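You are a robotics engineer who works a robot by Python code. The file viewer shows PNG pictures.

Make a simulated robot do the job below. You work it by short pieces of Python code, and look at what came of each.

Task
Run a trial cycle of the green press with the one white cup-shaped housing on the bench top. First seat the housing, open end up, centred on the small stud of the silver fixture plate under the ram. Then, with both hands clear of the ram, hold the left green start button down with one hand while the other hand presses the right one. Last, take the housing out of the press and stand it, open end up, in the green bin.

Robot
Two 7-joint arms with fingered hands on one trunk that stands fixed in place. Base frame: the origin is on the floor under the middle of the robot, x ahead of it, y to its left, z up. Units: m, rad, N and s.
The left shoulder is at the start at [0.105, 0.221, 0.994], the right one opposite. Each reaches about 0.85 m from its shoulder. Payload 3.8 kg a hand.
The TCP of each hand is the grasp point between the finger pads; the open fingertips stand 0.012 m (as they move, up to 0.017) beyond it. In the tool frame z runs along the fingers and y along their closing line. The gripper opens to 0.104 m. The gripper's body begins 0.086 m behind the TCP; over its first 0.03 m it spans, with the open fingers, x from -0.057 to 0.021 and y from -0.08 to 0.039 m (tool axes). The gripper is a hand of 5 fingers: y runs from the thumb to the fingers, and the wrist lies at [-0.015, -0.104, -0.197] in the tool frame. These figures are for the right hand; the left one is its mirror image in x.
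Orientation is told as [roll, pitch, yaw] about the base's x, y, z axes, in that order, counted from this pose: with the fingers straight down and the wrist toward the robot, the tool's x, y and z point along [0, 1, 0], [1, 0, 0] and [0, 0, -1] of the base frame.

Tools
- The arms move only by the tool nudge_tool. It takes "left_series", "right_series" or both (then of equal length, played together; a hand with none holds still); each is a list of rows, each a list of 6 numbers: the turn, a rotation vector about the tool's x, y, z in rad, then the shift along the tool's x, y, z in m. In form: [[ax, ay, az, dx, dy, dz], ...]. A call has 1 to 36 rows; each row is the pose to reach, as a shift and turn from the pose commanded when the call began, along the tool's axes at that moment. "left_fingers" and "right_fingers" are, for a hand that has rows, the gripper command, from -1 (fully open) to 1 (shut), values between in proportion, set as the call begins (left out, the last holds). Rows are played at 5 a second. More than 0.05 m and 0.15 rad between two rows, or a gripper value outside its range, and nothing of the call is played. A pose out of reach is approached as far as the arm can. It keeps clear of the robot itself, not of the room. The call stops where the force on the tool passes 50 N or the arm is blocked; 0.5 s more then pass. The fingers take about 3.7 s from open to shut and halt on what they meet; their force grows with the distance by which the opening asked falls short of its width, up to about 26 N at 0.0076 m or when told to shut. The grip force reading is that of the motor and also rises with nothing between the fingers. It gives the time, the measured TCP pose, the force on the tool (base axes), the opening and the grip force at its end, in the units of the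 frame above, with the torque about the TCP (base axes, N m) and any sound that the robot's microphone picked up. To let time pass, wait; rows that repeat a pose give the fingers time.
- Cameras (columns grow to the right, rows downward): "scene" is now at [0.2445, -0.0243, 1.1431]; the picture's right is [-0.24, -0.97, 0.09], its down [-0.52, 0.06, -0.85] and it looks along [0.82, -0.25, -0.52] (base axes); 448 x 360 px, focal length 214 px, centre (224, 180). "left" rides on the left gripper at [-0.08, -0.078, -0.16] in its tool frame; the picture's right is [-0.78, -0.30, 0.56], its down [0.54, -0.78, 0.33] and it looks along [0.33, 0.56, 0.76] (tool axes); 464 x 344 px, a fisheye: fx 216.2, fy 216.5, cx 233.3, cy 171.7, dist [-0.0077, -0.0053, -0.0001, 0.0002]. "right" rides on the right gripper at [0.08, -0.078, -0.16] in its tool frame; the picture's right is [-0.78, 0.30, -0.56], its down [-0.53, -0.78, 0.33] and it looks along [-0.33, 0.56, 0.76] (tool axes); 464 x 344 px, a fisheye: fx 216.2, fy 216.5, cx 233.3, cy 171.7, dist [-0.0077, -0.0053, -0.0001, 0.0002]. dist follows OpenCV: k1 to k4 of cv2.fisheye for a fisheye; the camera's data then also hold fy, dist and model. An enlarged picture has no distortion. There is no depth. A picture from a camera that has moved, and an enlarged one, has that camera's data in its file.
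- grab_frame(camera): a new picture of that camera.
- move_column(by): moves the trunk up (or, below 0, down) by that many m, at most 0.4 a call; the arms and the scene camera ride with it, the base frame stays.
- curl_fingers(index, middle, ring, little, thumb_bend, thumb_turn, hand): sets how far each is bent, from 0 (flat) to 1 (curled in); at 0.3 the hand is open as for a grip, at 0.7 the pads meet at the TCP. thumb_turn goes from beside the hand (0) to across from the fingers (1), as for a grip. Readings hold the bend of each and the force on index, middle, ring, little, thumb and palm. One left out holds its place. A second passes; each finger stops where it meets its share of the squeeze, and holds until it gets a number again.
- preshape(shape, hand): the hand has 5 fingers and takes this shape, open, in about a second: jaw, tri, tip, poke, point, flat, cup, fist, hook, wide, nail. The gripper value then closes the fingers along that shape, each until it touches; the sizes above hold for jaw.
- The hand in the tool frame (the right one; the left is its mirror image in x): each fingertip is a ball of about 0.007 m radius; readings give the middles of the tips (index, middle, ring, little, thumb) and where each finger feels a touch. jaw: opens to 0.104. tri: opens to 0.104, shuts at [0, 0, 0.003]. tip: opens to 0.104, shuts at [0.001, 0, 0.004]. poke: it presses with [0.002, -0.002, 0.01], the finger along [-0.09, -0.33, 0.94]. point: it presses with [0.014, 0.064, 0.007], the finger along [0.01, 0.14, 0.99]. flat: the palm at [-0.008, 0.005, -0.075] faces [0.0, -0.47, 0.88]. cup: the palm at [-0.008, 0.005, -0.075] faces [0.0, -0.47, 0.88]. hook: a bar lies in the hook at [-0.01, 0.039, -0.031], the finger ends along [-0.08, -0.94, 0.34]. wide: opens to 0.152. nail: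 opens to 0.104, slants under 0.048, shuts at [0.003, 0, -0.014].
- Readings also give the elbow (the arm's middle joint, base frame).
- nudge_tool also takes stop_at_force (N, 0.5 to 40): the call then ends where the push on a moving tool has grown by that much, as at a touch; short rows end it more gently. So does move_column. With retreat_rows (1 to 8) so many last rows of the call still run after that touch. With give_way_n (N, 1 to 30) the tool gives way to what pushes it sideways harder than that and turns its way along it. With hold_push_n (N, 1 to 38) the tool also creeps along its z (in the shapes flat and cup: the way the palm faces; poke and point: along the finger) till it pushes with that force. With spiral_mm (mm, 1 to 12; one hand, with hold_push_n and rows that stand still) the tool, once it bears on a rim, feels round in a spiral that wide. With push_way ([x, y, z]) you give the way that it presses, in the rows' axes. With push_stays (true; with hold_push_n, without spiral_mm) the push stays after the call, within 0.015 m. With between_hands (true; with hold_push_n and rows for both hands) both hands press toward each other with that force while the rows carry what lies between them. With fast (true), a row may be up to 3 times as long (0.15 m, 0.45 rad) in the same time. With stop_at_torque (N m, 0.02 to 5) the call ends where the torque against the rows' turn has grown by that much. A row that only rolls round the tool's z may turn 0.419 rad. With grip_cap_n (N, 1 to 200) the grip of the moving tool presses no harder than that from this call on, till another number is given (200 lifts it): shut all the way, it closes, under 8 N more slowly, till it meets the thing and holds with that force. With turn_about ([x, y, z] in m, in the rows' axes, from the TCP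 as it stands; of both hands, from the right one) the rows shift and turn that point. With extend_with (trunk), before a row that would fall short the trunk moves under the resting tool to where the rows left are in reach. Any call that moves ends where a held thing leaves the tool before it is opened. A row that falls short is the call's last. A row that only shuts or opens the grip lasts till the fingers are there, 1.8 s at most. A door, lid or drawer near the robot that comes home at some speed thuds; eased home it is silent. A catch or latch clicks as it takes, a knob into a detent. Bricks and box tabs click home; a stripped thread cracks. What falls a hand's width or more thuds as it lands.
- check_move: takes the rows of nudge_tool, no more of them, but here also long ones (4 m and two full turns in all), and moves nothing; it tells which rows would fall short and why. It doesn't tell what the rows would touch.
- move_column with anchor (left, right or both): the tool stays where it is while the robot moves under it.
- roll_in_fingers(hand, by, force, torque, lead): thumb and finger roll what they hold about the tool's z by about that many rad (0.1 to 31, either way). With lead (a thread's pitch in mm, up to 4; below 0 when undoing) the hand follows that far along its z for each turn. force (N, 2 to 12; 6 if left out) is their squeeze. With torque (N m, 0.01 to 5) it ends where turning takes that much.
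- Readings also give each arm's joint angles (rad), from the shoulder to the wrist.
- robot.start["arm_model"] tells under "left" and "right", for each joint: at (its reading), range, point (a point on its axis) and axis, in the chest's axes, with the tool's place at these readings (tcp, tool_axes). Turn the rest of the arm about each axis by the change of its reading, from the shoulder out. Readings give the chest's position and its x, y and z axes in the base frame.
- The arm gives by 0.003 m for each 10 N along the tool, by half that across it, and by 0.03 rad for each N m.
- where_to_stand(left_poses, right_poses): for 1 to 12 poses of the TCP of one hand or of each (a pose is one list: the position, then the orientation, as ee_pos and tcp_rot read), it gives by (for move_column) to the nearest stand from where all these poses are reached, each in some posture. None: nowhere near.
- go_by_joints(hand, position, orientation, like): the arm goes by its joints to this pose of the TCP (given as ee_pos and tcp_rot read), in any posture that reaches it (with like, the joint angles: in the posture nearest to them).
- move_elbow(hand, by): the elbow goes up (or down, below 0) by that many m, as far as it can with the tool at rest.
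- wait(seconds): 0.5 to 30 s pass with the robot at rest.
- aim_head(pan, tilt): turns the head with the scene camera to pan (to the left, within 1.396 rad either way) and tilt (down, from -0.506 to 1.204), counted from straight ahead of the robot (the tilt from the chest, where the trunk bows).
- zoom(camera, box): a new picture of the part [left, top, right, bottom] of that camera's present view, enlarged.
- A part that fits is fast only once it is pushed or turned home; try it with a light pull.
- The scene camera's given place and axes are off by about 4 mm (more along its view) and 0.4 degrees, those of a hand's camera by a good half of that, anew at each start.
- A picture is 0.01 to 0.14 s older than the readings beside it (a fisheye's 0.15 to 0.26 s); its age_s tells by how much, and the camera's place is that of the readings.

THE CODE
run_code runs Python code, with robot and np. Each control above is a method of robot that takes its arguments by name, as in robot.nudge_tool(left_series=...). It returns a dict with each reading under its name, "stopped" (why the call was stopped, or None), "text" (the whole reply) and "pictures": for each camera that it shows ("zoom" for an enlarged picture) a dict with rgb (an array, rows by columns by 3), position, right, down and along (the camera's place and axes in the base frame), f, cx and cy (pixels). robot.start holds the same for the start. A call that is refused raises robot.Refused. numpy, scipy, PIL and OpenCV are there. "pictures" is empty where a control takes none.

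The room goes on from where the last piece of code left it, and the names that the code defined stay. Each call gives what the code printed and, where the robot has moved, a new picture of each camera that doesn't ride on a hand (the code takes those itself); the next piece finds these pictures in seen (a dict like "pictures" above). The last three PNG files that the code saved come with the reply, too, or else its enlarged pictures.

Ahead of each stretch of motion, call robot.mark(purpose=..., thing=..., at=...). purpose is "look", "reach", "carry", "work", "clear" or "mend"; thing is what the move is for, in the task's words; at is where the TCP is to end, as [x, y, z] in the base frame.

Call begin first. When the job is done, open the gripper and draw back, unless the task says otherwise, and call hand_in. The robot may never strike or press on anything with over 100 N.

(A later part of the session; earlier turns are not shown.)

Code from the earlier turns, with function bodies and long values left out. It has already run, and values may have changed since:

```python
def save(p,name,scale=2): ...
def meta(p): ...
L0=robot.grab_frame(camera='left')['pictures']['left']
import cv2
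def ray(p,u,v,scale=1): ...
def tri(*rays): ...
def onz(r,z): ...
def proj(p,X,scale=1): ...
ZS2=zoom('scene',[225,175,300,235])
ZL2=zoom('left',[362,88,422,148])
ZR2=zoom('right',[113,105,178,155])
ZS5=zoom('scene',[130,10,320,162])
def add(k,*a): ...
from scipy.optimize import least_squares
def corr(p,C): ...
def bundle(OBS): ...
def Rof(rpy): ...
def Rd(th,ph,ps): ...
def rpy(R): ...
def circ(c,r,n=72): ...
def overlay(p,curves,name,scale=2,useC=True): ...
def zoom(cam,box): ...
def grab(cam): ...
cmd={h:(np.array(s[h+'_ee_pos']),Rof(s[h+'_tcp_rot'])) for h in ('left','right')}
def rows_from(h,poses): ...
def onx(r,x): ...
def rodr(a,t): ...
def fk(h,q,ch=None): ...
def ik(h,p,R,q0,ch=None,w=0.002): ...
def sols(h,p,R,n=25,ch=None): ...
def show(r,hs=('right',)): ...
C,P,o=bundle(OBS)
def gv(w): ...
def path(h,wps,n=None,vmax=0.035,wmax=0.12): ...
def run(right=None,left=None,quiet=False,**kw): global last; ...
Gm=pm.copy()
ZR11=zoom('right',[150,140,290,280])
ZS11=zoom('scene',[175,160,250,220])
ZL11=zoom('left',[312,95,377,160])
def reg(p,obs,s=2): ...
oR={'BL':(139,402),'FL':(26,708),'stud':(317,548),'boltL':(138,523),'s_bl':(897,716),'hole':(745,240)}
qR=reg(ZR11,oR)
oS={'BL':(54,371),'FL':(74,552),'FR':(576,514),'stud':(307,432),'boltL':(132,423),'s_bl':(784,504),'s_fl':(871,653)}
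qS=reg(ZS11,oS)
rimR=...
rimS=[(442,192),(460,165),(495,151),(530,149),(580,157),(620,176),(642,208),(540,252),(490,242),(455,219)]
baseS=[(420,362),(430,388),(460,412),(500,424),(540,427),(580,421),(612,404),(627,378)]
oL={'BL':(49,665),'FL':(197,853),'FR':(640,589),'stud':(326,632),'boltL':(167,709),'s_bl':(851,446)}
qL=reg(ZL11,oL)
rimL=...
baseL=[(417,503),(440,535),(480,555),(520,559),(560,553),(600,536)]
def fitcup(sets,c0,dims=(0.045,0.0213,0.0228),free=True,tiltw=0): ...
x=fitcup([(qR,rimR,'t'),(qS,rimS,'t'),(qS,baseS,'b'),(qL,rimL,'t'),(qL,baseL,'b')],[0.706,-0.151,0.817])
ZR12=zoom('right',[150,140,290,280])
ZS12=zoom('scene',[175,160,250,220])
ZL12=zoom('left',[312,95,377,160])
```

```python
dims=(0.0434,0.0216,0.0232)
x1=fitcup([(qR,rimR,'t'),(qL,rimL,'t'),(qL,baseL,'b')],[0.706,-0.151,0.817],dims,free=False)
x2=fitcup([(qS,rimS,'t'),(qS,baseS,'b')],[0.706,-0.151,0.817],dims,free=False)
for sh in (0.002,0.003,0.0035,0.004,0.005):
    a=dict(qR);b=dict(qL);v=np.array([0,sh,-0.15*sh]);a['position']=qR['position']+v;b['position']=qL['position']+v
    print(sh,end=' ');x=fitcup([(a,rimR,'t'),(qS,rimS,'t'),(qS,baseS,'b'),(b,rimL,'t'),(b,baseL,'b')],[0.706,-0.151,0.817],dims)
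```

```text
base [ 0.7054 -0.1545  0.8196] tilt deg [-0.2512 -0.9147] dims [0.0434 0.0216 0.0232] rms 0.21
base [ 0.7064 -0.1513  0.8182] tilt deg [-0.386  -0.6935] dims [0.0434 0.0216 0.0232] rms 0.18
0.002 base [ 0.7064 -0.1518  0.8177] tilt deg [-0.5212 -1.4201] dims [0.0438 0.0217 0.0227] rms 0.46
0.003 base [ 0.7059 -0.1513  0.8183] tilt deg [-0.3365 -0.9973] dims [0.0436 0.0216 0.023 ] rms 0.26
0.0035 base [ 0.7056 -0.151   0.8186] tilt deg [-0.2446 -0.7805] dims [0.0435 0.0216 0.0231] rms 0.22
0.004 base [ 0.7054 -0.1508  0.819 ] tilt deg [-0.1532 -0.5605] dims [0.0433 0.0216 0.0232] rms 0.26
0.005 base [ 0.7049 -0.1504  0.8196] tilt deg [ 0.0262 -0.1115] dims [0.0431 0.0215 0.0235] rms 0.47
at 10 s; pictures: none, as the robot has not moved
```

```python
def sync(h,r=None):
    r=r or last; cmd[h]=(np.array(r[h+'_ee_pos']),Rof(r[h+'_tcp_rot'])); return cmd[h]
p0,Rh=sync('right')
ps=path('right',[(p0+[0,0.037,-0.003],Rh),(p0+[0,0.0478,-0.010],Rh)],n=5)
r=run(right=ps+[ps[-1]])
ZS13=zoom('scene',[165,160,240,220]); save(ZS13,'a.png',2)
ZL13=zoom('left',[312,95,377,160]); save(ZL13,'b.png',2)
```

```text
t 10.9 stopped None
right_ee_pos: [0.7054, -0.105, 0.8442]
right_tcp_rot: [0.834, -0.052, -0.212]
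right_contact_force: [0.1, -0.4, 0.7]
right_torque: [-0.02, 0.04, 0.02]
right_finger_gap: 0.0369
right_gripper_force: 11.9
right_shape: tri
right_bend: [0.56, 0.56, 1.0, 1.0, 0.55, 1.0]
right_finger forces: [6.1, 5.8, 0.0, 0.0, 11.8, 0.0]
right_fingertips: [[0.0087, 0.0255, 0.004], [-0.0083, 0.0249, 0.0038], [-0.0247, -0.0051, -0.0658], [-0.037, -0.0069, -0.07], [0.0007, -0.0274, 0.0031]]
right_touch: [[0.009, 0.0192, 0.0043], [-0.009, 0.0198, 0.0045], -, -, [0.0008, -0.0226, 0.0028]]
right_joint angles: [1.145, 0.658, -0.609, 1.674, 0.925, -0.942, 1.087]
right_elbow: [0.2942, -0.3854, 0.8438]
right joints allow a turn about the tool's z of: [2.094, -1.92]
trunk travel left (down, up): [-0.094, 0.362]
chest position: [0.0673, 0.0001, 1.0074]
chest axes: [[0.9422, 0.0, -0.335], [0.0, 1.0, 0.0001], [0.335, -0.0001, 0.9422]]
head pan, tilt: [-0.26, 0.216]
at 11 s; pictures: scene, a.png, b.png
```

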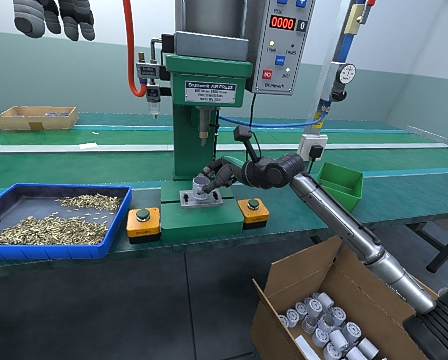

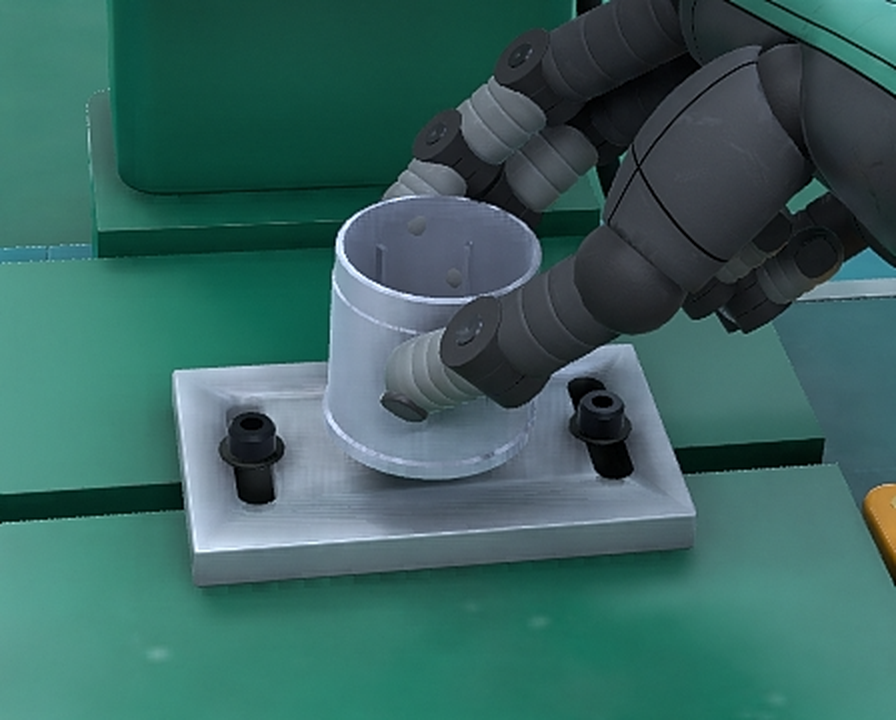

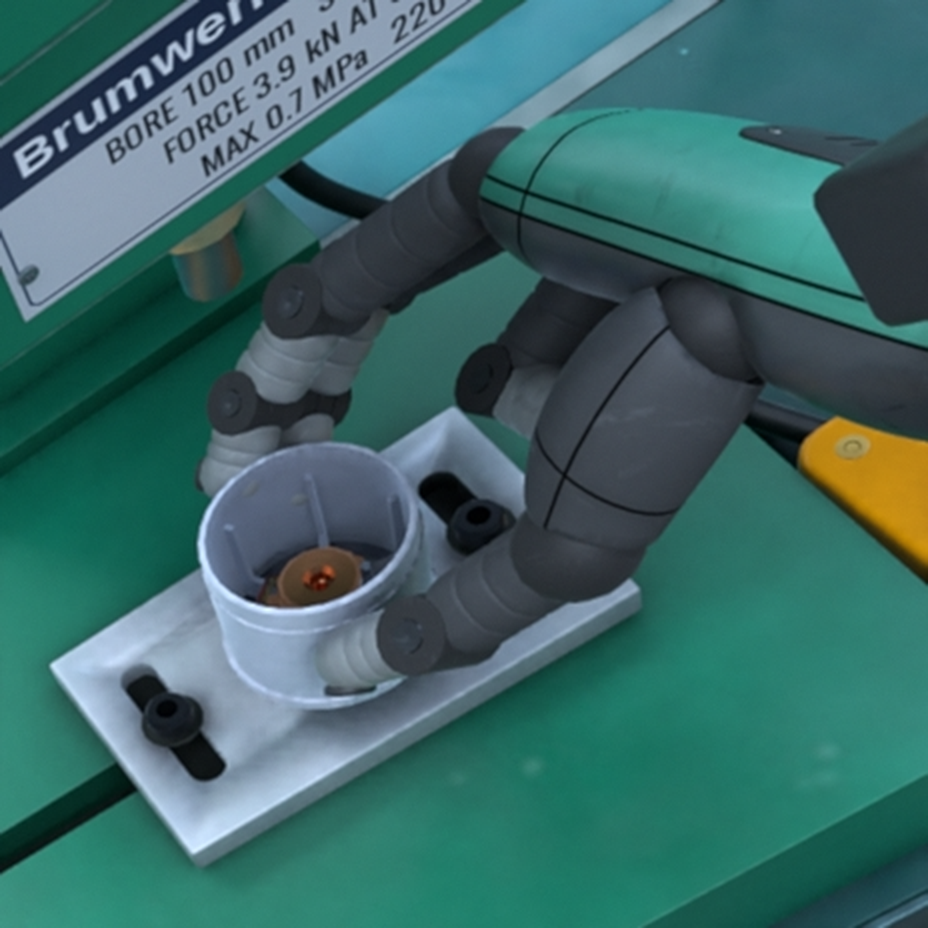

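```python
qS=reg(ZS13,{'BL':(173,371),'FL':(194,553),'FR':(695,515),'BR':(633,344),'boltL':(251,423),'boltR':(602,401)})
qL=reg(ZL13,oL)
rimS=[(335,244),(350,217),(385,200),(425,195),(480,201),(520,220),(541,250),(440,304),(390,295),(352,274)]
baseS=[(324,414),(334,441),(360,463),(400,477),(440,479),(480,473),(515,455)]
rimL=[(197,547),(208,507),(240,471),(285,447),(335,442),(385,457),(415,490),(421,520),(405,560),(365,596),(290,617),(240,604),(208,578)]
baseL=[(226,655),(245,684),(280,703),(320,709),(360,703),(395,686)]
x=fitcup([(qS,rimS,'t'),(qS,baseS,'b'),(qL,rimL,'t'),(qL,baseL,'b')],[0.706,-0.103,0.81],dims)
print(P['stud'], onz(ray(qS,426.5,432,2),0.8046),onz(ray(qL,326,632,2),0.8046), P['ram'],cmd['right'][0])
```

```text
reg [ 0.0002 -0.0023  0.0002  0.0012  0.0002  0.0012] [-0.2 -0.3  1.2 -0.6  0.6  0.5 -0.8 -0.2 -0.8  0.4 -0.1  0.3]
reg [ 0.0008  0.0016  0.001  -0.001   0.0003  0.0005] [ 1.6 -0.1 -1.2  0.6 -0.  -0.1 -0.8 -0.2  0.3  0.   0.2 -0.2]
base [ 0.7051 -0.1034  0.8085] tilt deg [-0.2738 -2.245 ] dims [0.0443 0.022  0.0222] rms 0.46
[ 0.7056 -0.1032  0.805 ] [ 0.7056 -0.1032  0.8046] [ 0.7056 -0.1034  0.8046] [ 0.7064 -0.1033  0.9466] [ 0.7063 -0.1049  0.8427]
at 11 s; pictures: none, as the robot has not moved
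```

```python
p1,Rh=cmd['right']
r=run(right=[(p1+[0,0,-d],Rh) for d in (0.003,0.0055,0.0075,0.009,0.0105,0.012)],stop_at_force=4)
ZS14=zoom('scene',[165,160,240,220]); 
ZL14=zoom('left',[312,95,377,160]); 
st=np.array([0.7056,-0.1032,0.7993])
cv=[circ(st,0.023),circ(st+[0,0,0.0435],0.0216)]
def like(p,q): 
    q=dict(q); q['rgb']=p['rgb']; return q
overlay(like(ZS14,qS),cv,'a.png',useC=False);overlay(like(ZL14,qL),cv,'b.png',useC=False)
```

```text
t 13.0 stopped stopped in row 6 (right hand): the force on the tool changed by as much as was asked; the commanded pose now lies on the row's line, as far along as the tool got
right_ee_pos: [0.7057, -0.105, 0.8326]
right_tcp_rot: [0.836, -0.054, -0.211]
right_contact_force: [0.5, 0.5, 2.6]
right_torque: [0.0, -0.04, 0.04]
right_finger_gap: 0.0369
right_gripper_force: 12.5
right_shape: tri
right_bend: [0.56, 0.56, 1.0, 1.0, 0.55, 1.0]
right_finger forces: [6.2, 6.2, 0.1, 0.0, 11.9, 0.1]
right_fingertips: [[0.0087, 0.0255, 0.004], [-0.0083, 0.0249, 0.0038], [-0.0247, -0.0051, -0.0658], [-0.037, -0.0069, -0.07], [0.0007, -0.0274, 0.0031]]
right_touch: [[0.0093, 0.02, 0.0039], [-0.0091, 0.0198, 0.0033], -, -, [0.0015, -0.0216, 0.0032]]
right_joint angles: [1.126, 0.654, -0.613, 1.663, 0.918, -0.92, 1.077]
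right_elbow: [0.2931, -0.3857, 0.8399]
right joints allow a turn about the tool's z of: [2.094, -1.92]
trunk travel left (down, up): [-0.094, 0.362]
chest position: [0.067, 0.0002, 1.0075]
chest axes: [[0.9423, 0.0, -0.3347], [0.0, 1.0, 0.0], [0.3347, 0.0, 0.9423]]
head pan, tilt: [-0.26, 0.216]
stopped in row 6 (right hand): the force on the tool changed by as much as was asked; the commanded pose now lies on the row's line, as far along as the tool got
at 13 s; pictures: scene, a.png, b.png
```

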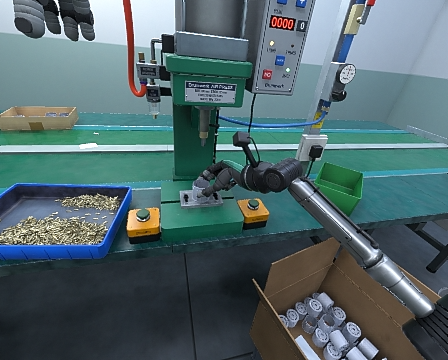

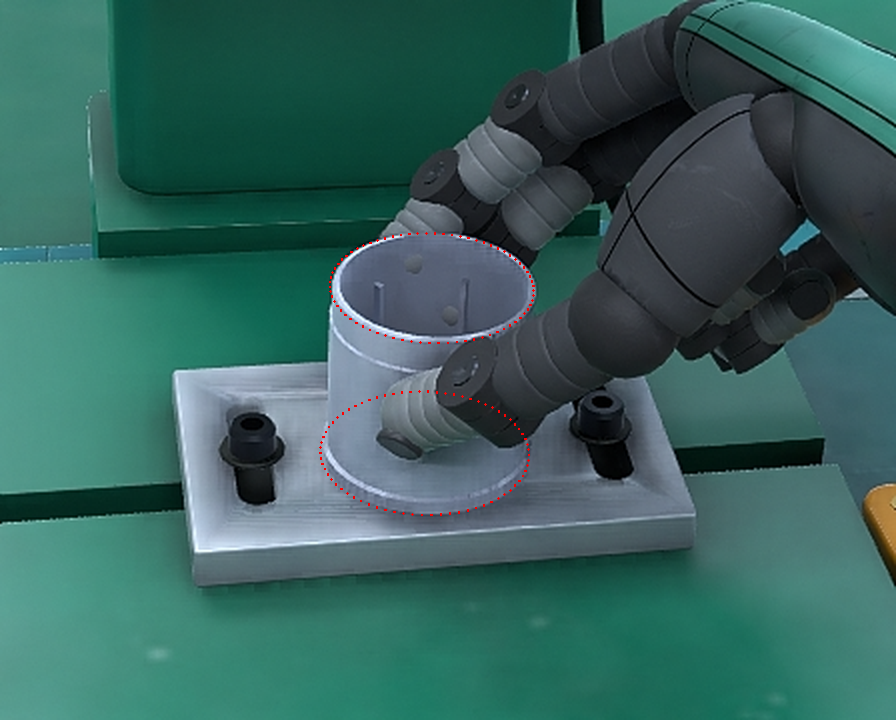

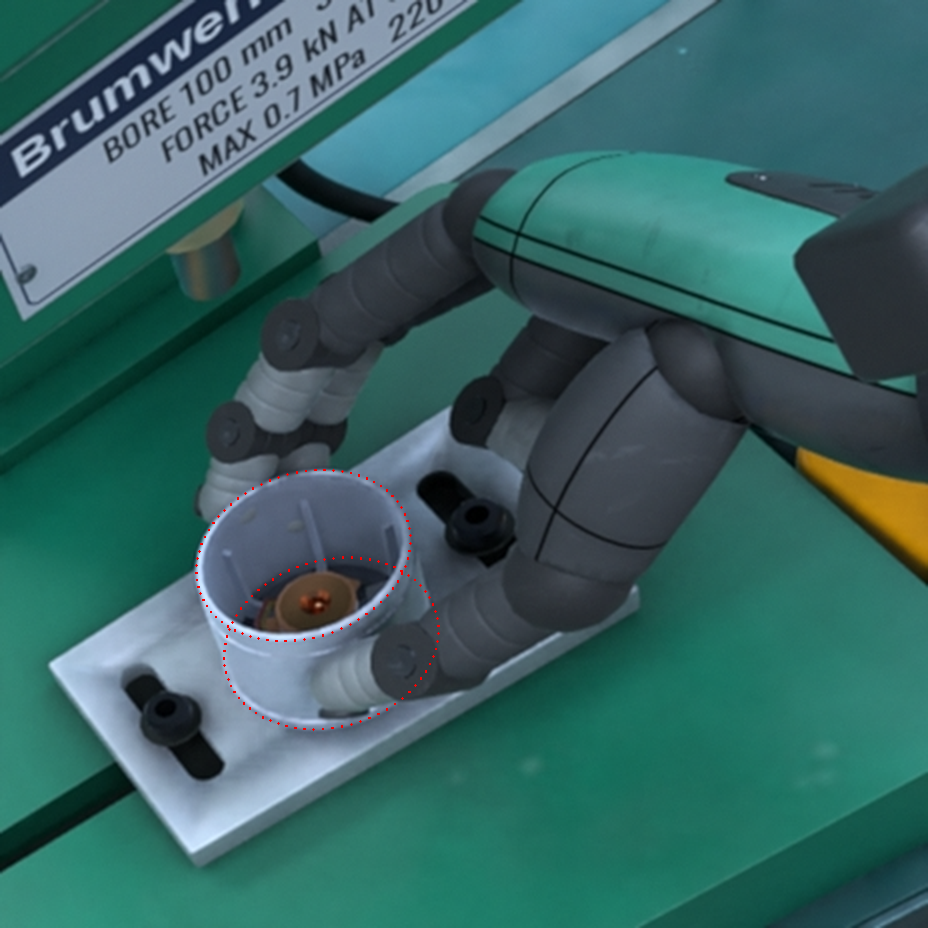

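```python
SEAT=(np.array(last['right_ee_pos']),Rof(last['right_tcp_rot']))
for t,(a,b) in zip(([0.0093,0.0195,0.0039],[-0.009,0.0195,0.0038]),(((413,264),(250,517)),((450,314),(297,527)))):
    print('touch kin',SEAT[0]+SEAT[1]@t,'seen',tri(ray(qS,*a,2),ray(qL,*b,2)))
print('filter tip',tri(ray(corr(ZS5,C),148,640,2.5),ray(corr(L0,C),643,234,2.5)))
print('hose low',tri(ray(corr(ZS5,C),55,500,2.5),ray(corr(L0,C),588,234,2.5)))
RpR=Rd(20,15,-8); RpL=Rd(-15,15,-8)
pkR=np.array([0.002,-0.002,0.01]); pkL=np.array([-0.002,-0.002,0.01])
bR=np.array([0.657,-0.235,0.8085]); bL=np.array([0.651,0.037,0.809])
hR=bR+[0,0,0.032]-RpR@pkR; hL=bL+[0,0,0.02]-RpL@pkL
p1,Rh=cmd['right']
psR=[(p1,Rh)]*3+path('right',[(p1+[-0.006,-0.035,0.014],Rh),(p1+[-0.025,-0.085,0.026],Rd(38,7,-11)),(hR,RpR)],n=10)
psL=path('left',[([0.575,0.062,0.97],Rd(-9,9,-5)),(hL,RpL)],n=13)
print(robot.check_move(right_series=rows_from('right',psR),left_series=rows_from('left',psL))['text'])
for (p,R),(pl,Rl) in zip(psR,psL): print(p,'cam',p+R@[0.08,-0.078,-0.16],'| L',pl,'cam',pl+Rl@[-0.08,-0.078,-0.16])
```

```text
touch kin [ 0.7264 -0.1001  0.8379] seen (array([ 0.7251, -0.1019,  0.8363]), array([0.1, 0.1]))
touch kin [ 0.7246 -0.1123  0.8244] seen (array([ 0.7232, -0.1103,  0.8238]), array([0.1, 0.1]))
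filter tip (array([0.8303, 0.0024, 0.9717]), array([0.6, 0.6]))
hose low (array([0.7982, 0.0333, 1.0346]), array([1.1, 1.1]))
every row is in reach
left fingertips at the last pose, as now bent (base frame): [[0.706, 0.028, 0.853], [0.71, 0.044, 0.849], [0.714, 0.061, 0.848], [0.71, 0.081, 0.861], [0.595, 0.05, 0.823]]
right fingertips at the last pose, as now bent (base frame): [[0.681, -0.233, 0.856], [0.68, -0.25, 0.85], [0.631, -0.283, 0.9], [0.628, -0.295, 0.9], [0.63, -0.234, 0.841]]
[ 0.7057 -0.105   0.8326] cam [ 0.6071 -0.1504  0.9948] | L [0.5207 0.0636 1.1384] cam [ 0.4416 -0.0153  1.2984]
[ 0.7057 -0.105   0.8326] cam [ 0.6071 -0.1504  0.9948] | L [0.5241 0.0636 1.1225] cam [ 0.442  -0.0122  1.2826]
[ 0.7057 -0.105   0.8326] cam [ 0.6071 -0.1504  0.9948] | L [0.5307 0.0635 1.0965] cam [ 0.4437 -0.007   1.2563]
[ 0.7052 -0.1097  0.8348] cam [ 0.6066 -0.1551  0.9969] | L [0.5403 0.0633 1.0635] cam [ 0.4473 -0.0005  1.2228]
[ 0.7031 -0.1238  0.8408] cam [ 0.6045 -0.1692  1.003 ] | L [0.5513 0.0629 1.0308] cam [0.4527 0.0059 1.1893]
[ 0.6981 -0.1462  0.8485] cam [ 0.5994 -0.1908  1.0108] | L [0.5633 0.0625 0.9988] cam [0.4596 0.0119 1.1562]
[ 0.6889 -0.1712  0.8557] cam [ 0.588  -0.2024  1.0198] | L [0.5761 0.0619 0.9675] cam [0.4677 0.0177 1.1236]
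[ 0.6799 -0.1919  0.8586] cam [ 0.5758 -0.2063  1.0231] | L [0.5904 0.0599 0.9368] cam [0.4777 0.0218 1.0915]
[ 0.6726 -0.2083  0.8584] cam [ 0.5654 -0.2088  1.0215] | L [0.6066 0.0558 0.9069] cam [0.49   0.0237 1.06  ]
[ 0.6658 -0.2227  0.8571] cam [ 0.5552 -0.2093  1.0173] | L [0.6243 0.0504 0.8778] cam [0.5042 0.024  1.0293]
[ 0.6601 -0.2337  0.854 ] cam [ 0.5459 -0.2073  1.0101] | L [0.639  0.0456 0.8557] cam [0.5163 0.0235 1.0059]
[ 0.6569 -0.2388  0.8508] cam [ 0.5404 -0.2044  1.0035] | L [0.6481 0.0425 0.8427] cam [0.524 0.023 0.992]
[ 0.6559 -0.2402  0.8494] cam [ 0.5386 -0.2031  1.0009] | L [0.6512 0.0415 0.8383] cam [0.5267 0.0228 0.9874]
at 13 s; pictures: scene
```

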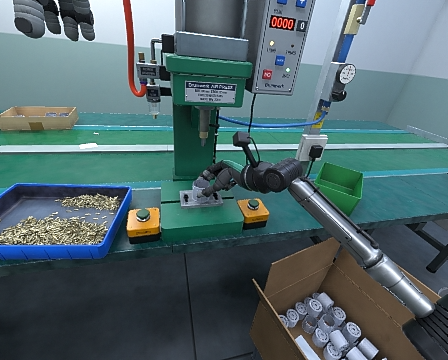

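```python
robot.mark(purpose='clear',thing='white housing seated on the stud',at=(p1+[-0.006,-0.035,0.014]).tolist())
r=run(right=[(p1,Rh)]*2,right_fingers=gv(0.066),quiet=True); print(r['time'],r['right_finger_gap'],r['right_finger forces'],r['stopped'])
robot.mark(purpose='reach',thing='left and right green start buttons',at=hL.tolist())
r=robot.preshape(shape='poke',hand='left'); print(r['time'],r['right_finger_gap'],r['left_fingertips'])
assert r['right_finger_gap']>0.058
psR=path('right',[(p1+[-0.007,-0.035,0.014],Rh),(p1+[-0.025,-0.085,0.026],Rd(38,7,-11)),(hR,RpR)],n=13)
r=run(right=psR,left=psL,quiet=True); print(r['stopped'])
assert not r['stopped']
r=robot.preshape(shape='poke',hand='right'); last=r; show(r,('left','right'))
ZS15=zoom('scene',[110,140,290,250]); save(ZS15,'a.png',2.5)
ZL15=zoom('left',[180,150,320,290]); overlay(ZL15,[circ(bL,0.015)],'b.png')
ZR15=zoom('right',[150,150,290,290]); overlay(ZR15,[circ(bR,0.015)],'c.png')
```

```text
14.9 0.0664 [0.0, 0.1, 0.0, 0.0, 0.0, 0.0] None
16.5 0.0664 [[-0.0023, 0.0072, 0.0051], [0.0092, -0.0044, -0.0418], [0.0251, -0.0073, -0.0511], [0.0379, -0.0089, -0.0556], [-0.0101, 0.0007, -0.0387]]
None
t 21.2 stopped None
left_ee_pos: [0.6519, 0.0418, 0.8385]
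left_tcp_rot: [-0.258, -0.26, -0.144]
left_contact_force: [-0.1, -0.8, 0.1]
left_torque: [-0.01, 0.01, 0.0]
left_finger_gap: 0.0
left_gripper_force: 0.1
left_shape: poke
left_bend: [0.71, 0.93, 0.95, 0.96, 1.0, 1.0]
left_finger forces: [0.0, 0.1, 0.0, 0.0, 0.0, 0.1]
left_fingertips: [[-0.0032, -0.0008, 0.003], [0.0086, -0.0043, -0.0468], [0.0246, -0.0067, -0.0556], [0.0367, -0.008, -0.0618], [-0.006, -0.003, -0.0406]]
left_joint angles: [1.772, 0.768, -1.412, 1.862, 0.82, -0.963, 1.185]
left_elbow: [0.3315, 0.4039, 0.9676]
right_ee_pos: [0.6555, -0.2388, 0.8506]
right_tcp_rot: [0.351, -0.259, -0.138]
right_contact_force: [0.6, -0.5, -1.1]
right_torque: [-0.02, 0.0, 0.01]
right_finger_gap: 0.0001
right_gripper_force: 0.1
right_shape: poke
right_bend: [0.65, 0.89, 0.92, 0.91, 1.0, 0.93]
right_finger forces: [0.0, 0.1, 0.1, 0.0, 0.0, 0.0]
right_fingertips: [[0.0012, 0.0087, 0.0046], [-0.0094, -0.0029, -0.041], [-0.0263, -0.007, -0.0507], [-0.0391, -0.0086, -0.0558], [0.0108, 0.0023, -0.0391]]
right_joint angles: [1.073, 1.025, -0.555, 1.932, 0.859, -1.058, 0.888]
right_elbow: [0.2375, -0.4651, 0.891]
trunk travel left (down, up): [-0.094, 0.362]
chest position: [0.0666, 0.0004, 1.0085]
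chest axes: [[0.9427, 0.0, -0.3336], [0.0, 1.0, 0.0001], [0.3336, 0.0, 0.9427]]
head pan, tilt: [-0.26, 0.216]
at 21 s; pictures: scene, a.png, b.png, c.png
```

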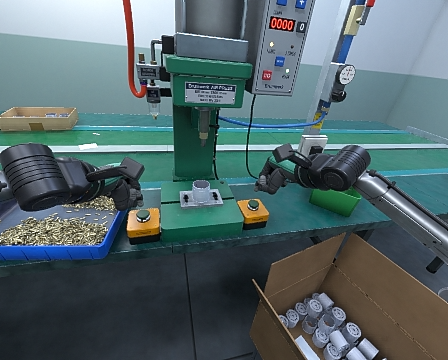

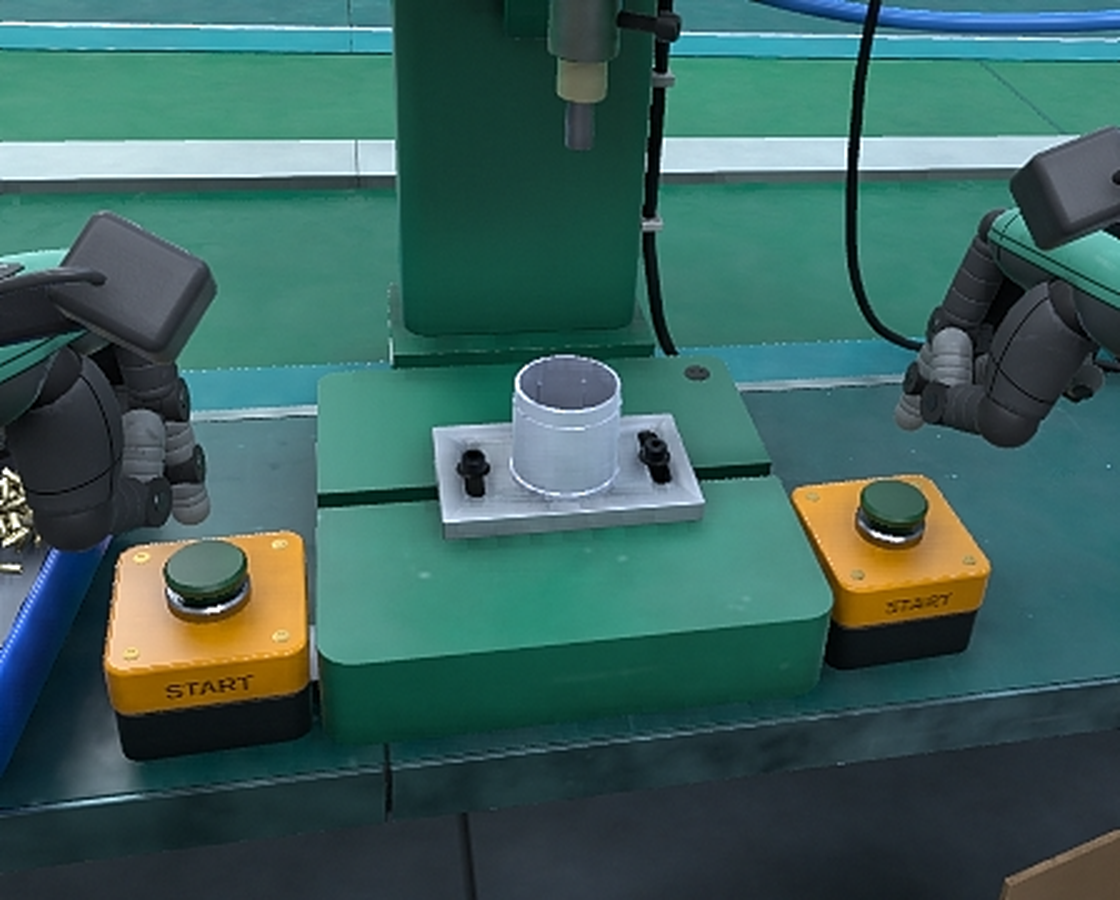

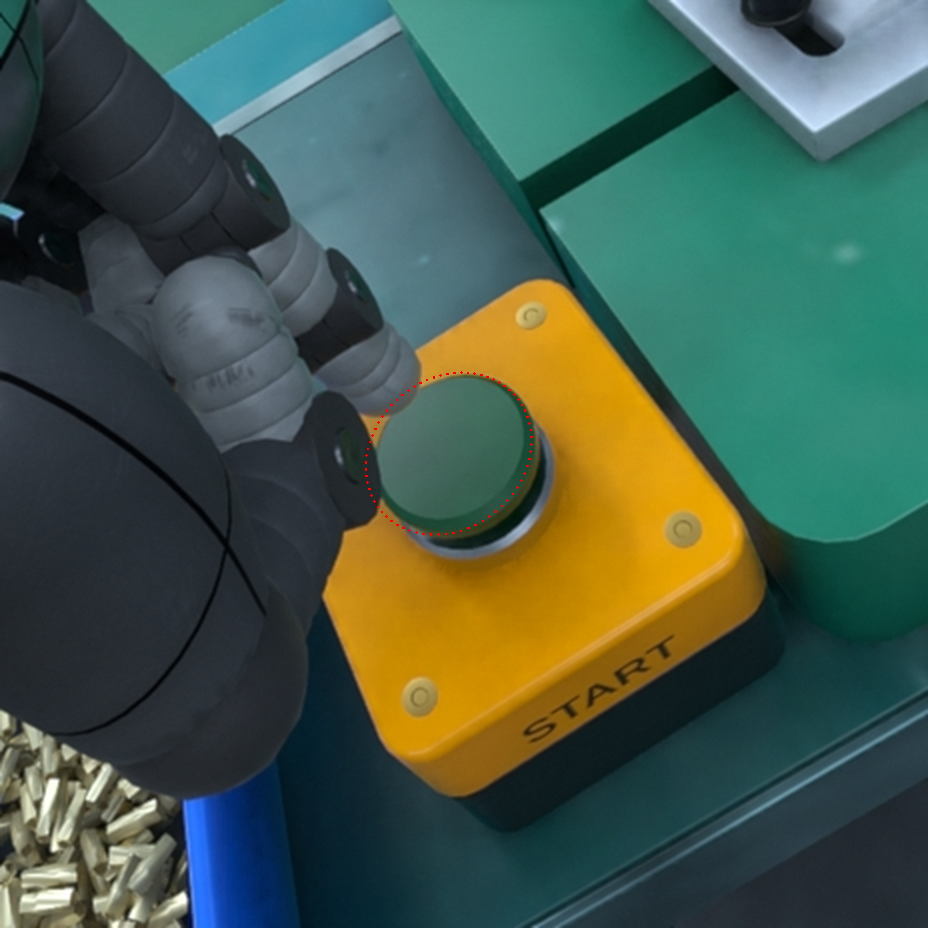

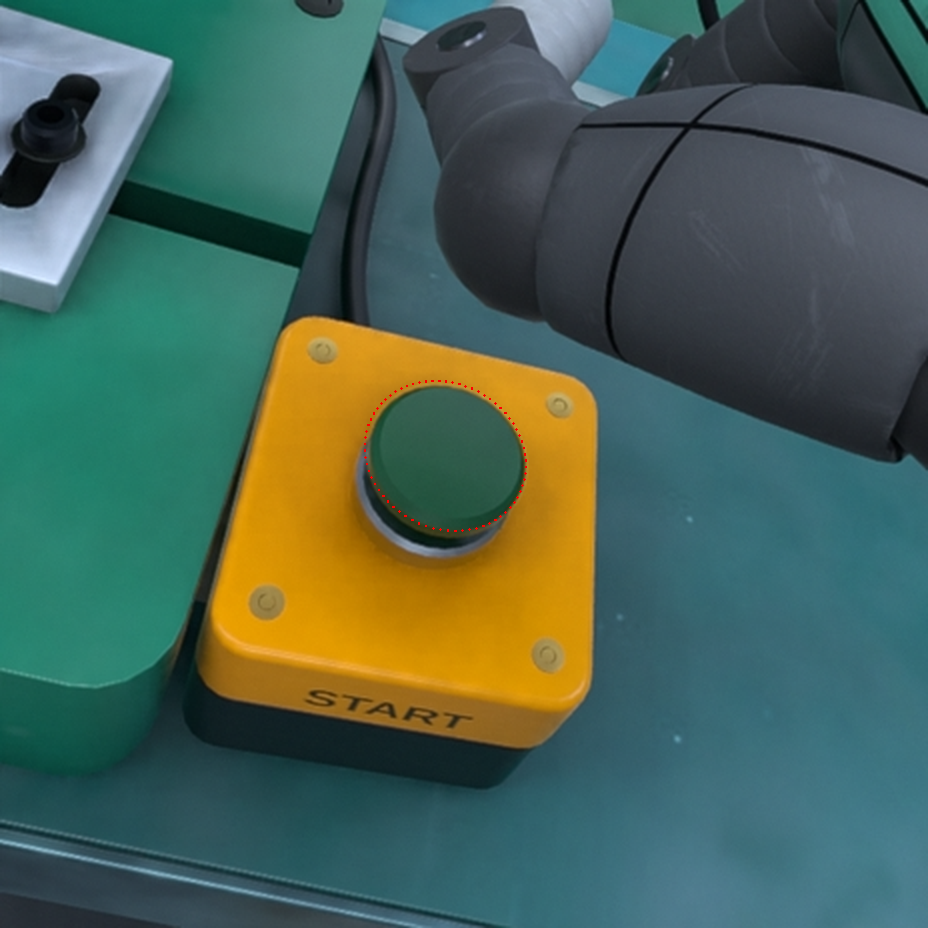

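```python
ZS16=zoom('scene',[165,160,240,220])
def shift_reg(p,pref,qref,box):
    a=cv2.cvtColor(pref['rgb'],cv2.COLOR_RGB2GRAY); b=cv2.cvtColor(p['rgb'],cv2.COLOR_RGB2GRAY)
    a=cv2.resize(a,None,fx=4,fy=4,interpolation=cv2.INTER_CUBIC);b=cv2.resize(b,None,fx=4,fy=4,interpolation=cv2.INTER_CUBIC)
    l,t,r_,bt=[int(v*2) for v in box]
    m=cv2.matchTemplate(b,a[t:bt,l:r_],cv2.TM_CCOEFF_NORMED); _,mx,_,loc=cv2.minMaxLoc(m)
    q=like(p,qref); q['cx']+=(loc[0]-l)/4; q['cy']+=(loc[1]-t)/4; print('shift',(loc[0]-l)/4,(loc[1]-t)/4,mx); return q
q=shift_reg(ZS16,ZS13,qS,(160,360,310,600))
overlay(q,cv,'a.png',useC=False)
```

```text
shift 0.0 3.0 0.9927684664726257
at 21 s; pictures: a.png
```

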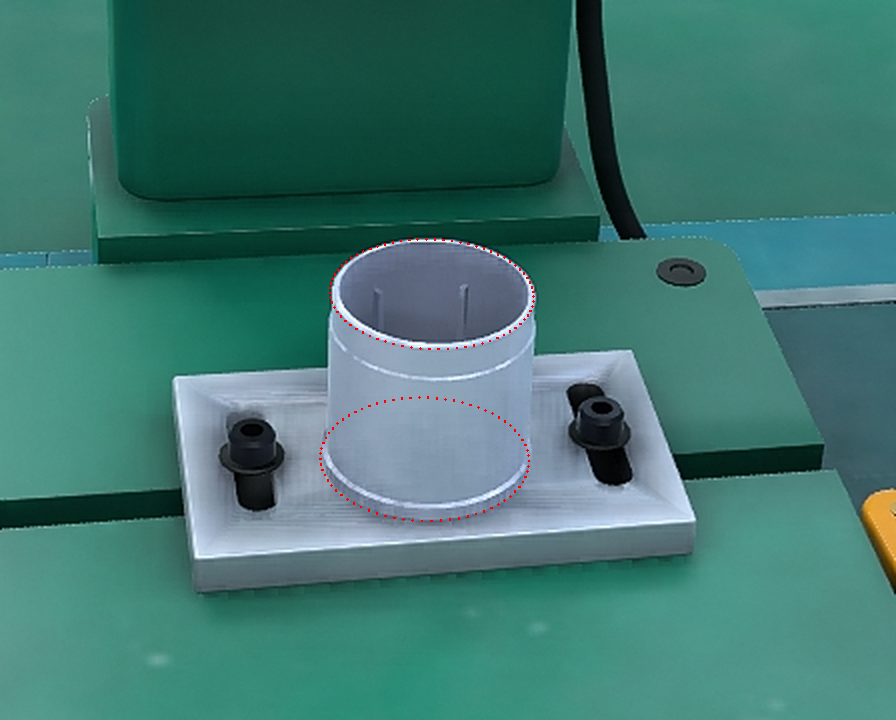

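```python
bL=np.array([0.6515,0.0365,0.809]); bR=np.array([0.657,-0.235,0.809])
tL=bL+[0,0,0.002]-RpL@pkL; tR=bR+[0,0,0.004]-RpR@pkR
sync('left');sync('right')
robot.mark(purpose='work',thing='left green start button, hold it down',at=(tL+[0,0,-0.007]).tolist())
r=run(left=path('left',[(tL,RpL)],n=3),right=path('right',[(tR,RpR)],n=3),quiet=True)
print(r['stopped'],r['left_ee_pos'],r['right_ee_pos'],r['left_finger forces'],r['right_finger forces'],r['right_fingertips'][0])
dn=lambda R:(R.T@np.array([0,0,-1.])).tolist()
r=run(left=[cmd['left']]*5,hold_push_n=10,push_way=dn(RpL),push_stays=True)
ZS17=zoom('scene',[110,90,310,250]); save(ZS17,'a.png',2.5)
ZL17=zoom('left',[180,130,300,250]); save(ZL17,'b.png',2)
```

```text
None [0.6523, 0.0409, 0.8224] [0.6536, -0.2405, 0.8206] [0.0, 0.0, 0.1, 0.1, 0.0, 0.0] [0.4, 0.0, 0.1, 0.0, 0.0, 0.0] [0.0019, 0.0002, 0.0024]
t 23.5 stopped None
left_ee_pos: [0.6508, 0.0413, 0.8157]
left_tcp_rot: [-0.267, -0.272, -0.136]
left_contact_force: [0.0, -0.2, 5.9]
left_mean force: [0.03, -0.27, 4.88]
left_still pressing with: 10
left_torque: [0.0, -0.04, 0.01]
left_finger_gap: 0.0
left_gripper_force: 0.0
left_shape: poke
left_bend: [0.71, 0.93, 0.95, 0.96, 1.0, 1.0]
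left_finger forces: [6.7, 0.0, 0.1, 0.1, 0.0, 0.0]
left_fingertips: [[-0.0027, -0.0003, 0.0031], [0.0086, -0.0043, -0.0468], [0.0246, -0.0067, -0.0556], [0.0367, -0.008, -0.0618], [-0.006, -0.003, -0.0406]]
left_touch: [[0.0025, 0.0027, 0.0097], -, -, -, -]
left_joint angles: [1.716, 0.766, -1.421, 1.862, 0.745, -0.929, 1.223]
left_elbow: [0.3303, 0.4026, 0.9529]
left joints allow a turn about the tool's z of: [0.524, -2.443]
trunk travel left (down, up): [-0.094, 0.362]
chest position: [0.0659, 0.0003, 1.0074]
chest axes: [[0.943, 0.0, -0.3327], [0.0, 1.0, 0.0002], [0.3327, -0.0002, 0.943]]
head pan, tilt: [-0.26, 0.216]
heard: click
at 24 s; pictures: scene, a.png, b.png
```

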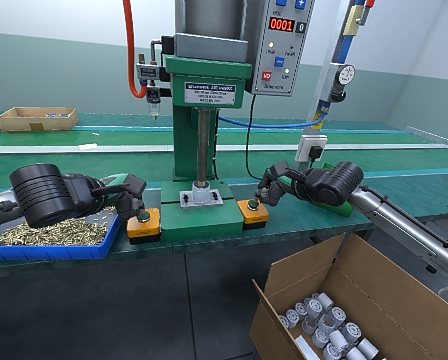

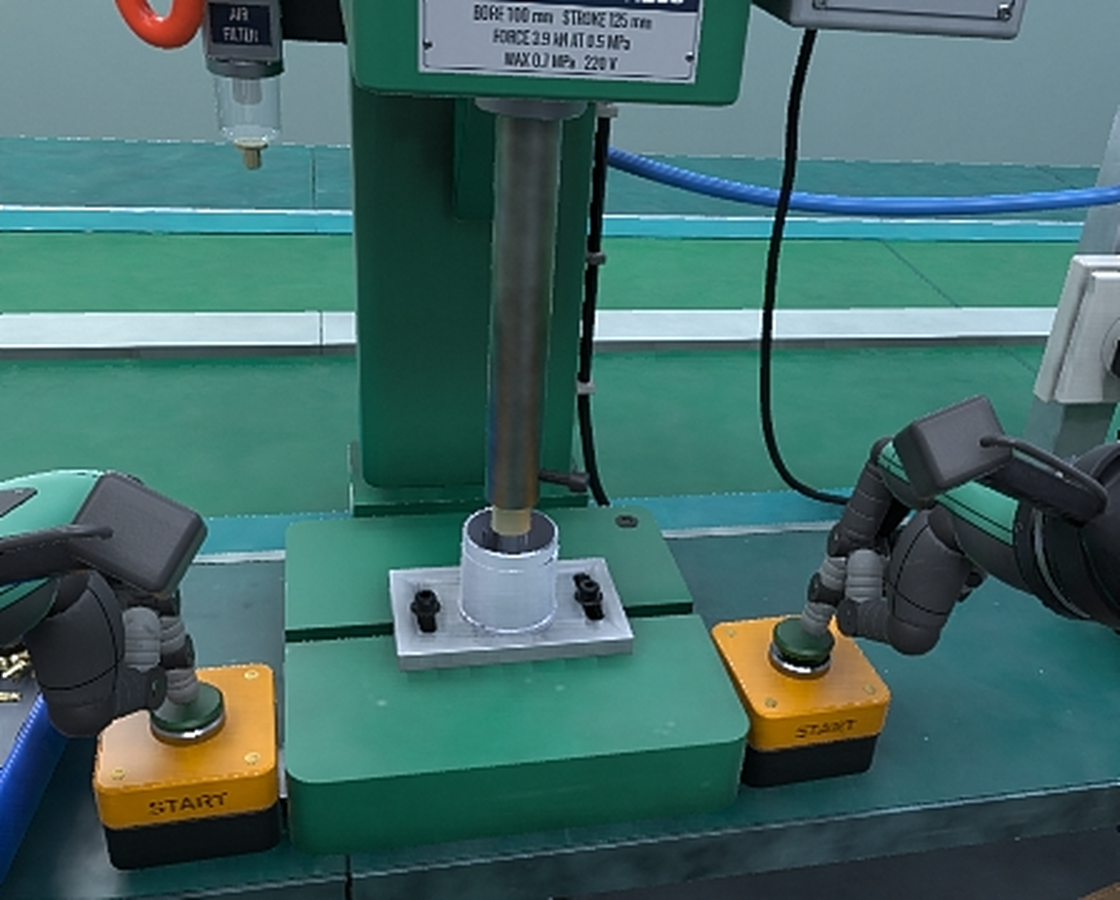

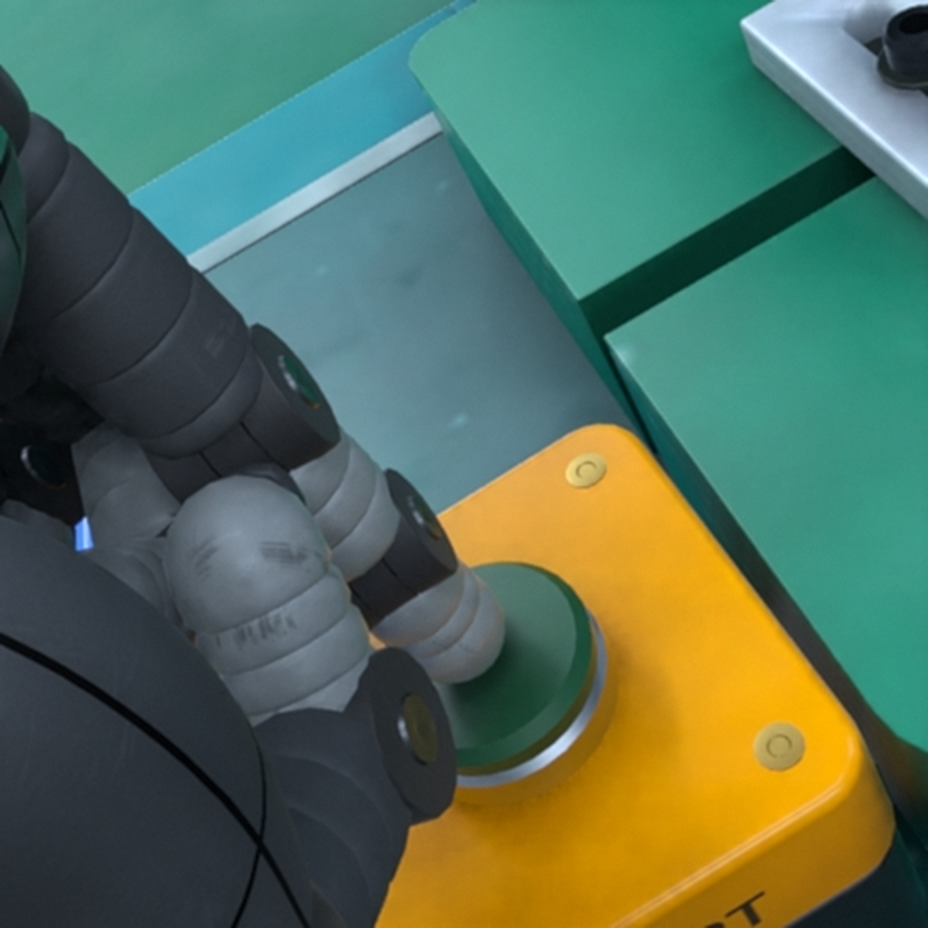

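```python
ZS18=zoom('scene',[230,0,350,100]); save(ZS18,'a.png',2)
robot.mark(purpose='work',thing='right green start button, while the left one is held',at=(tR+[0,0,-0.009]).tolist())
r=run(right=[cmd['right']]*6,hold_push_n=10,push_way=dn(RpR),quiet=True); show(r,('left','right'))
ZS19=zoom('scene',[110,140,290,250]); save(ZS19,'b.png',2.5)
ZS20=zoom('scene',[230,0,350,100]); save(ZS20,'c.png',2)
```

```text
t 25.4 stopped None
left_ee_pos: [0.6496, 0.0401, 0.8152]
left_tcp_rot: [-0.269, -0.276, -0.136]
left_contact_force: [0.7, -0.9, 10.6]
left_mean force: [0.45, -0.67, 9.17]
left_still pressing with: 10
left_torque: [-0.02, -0.06, -0.02]
left_finger_gap: 0.0
left_gripper_force: 0.0
left_shape: poke
left_bend: [0.71, 0.93, 0.95, 0.96, 1.0, 1.0]
left_finger forces: [10.9, 0.0, 0.0, 0.0, 0.0, 0.0]
left_fingertips: [[-0.0023, 0.0015, 0.0039], [0.0086, -0.0043, -0.0468], [0.0246, -0.0067, -0.0556], [0.0367, -0.008, -0.0618], [-0.006, -0.003, -0.0406]]
left_touch: [[0.0037, 0.0043, 0.0102], -, -, -, -]
left_joint angles: [1.71, 0.766, -1.421, 1.864, 0.737, -0.925, 1.229]
left_elbow: [0.3306, 0.4033, 0.953]
right_ee_pos: [0.6557, -0.2412, 0.8158]
right_tcp_rot: [0.354, -0.269, -0.139]
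right_contact_force: [0.4, 0.3, 7.4]
right_mean force: [0.44, 0.32, 5.82]
right_torque: [0.03, -0.02, 0.03]
right_finger_gap: 0.0001
right_gripper_force: 0.2
right_shape: poke
right_bend: [0.71, 0.93, 0.95, 0.96, 1.0, 1.0]
right_finger forces: [7.6, 0.0, 0.1, 0.0, 0.0, 0.0]
right_fingertips: [[0.0019, 0.0002, 0.0024], [-0.0095, -0.004, -0.047], [-0.0248, -0.0069, -0.0547], [-0.0369, -0.0083, -0.0618], [0.0056, -0.0033, -0.0416]]
right_touch: [[-0.003, 0.0035, 0.0104], -, -, -, -]
right_joint angles: [0.986, 1.031, -0.562, 1.929, 0.801, -0.965, 0.906]
right_elbow: [0.2239, -0.4668, 0.8779]
right joints allow a turn about the tool's z of: [2.443, -3.316]
trunk travel left (down, up): [-0.094, 0.362]
chest position: [0.0644, 0.0004, 1.0085]
chest axes: [[0.9435, -0.0001, -0.3312], [0.0, 1.0, -0.0002], [0.3312, 0.0002, 0.9435]]
head pan, tilt: [-0.26, 0.216]
heard: click
at 25 s; pictures: scene, a.png, b.png, c.png
```

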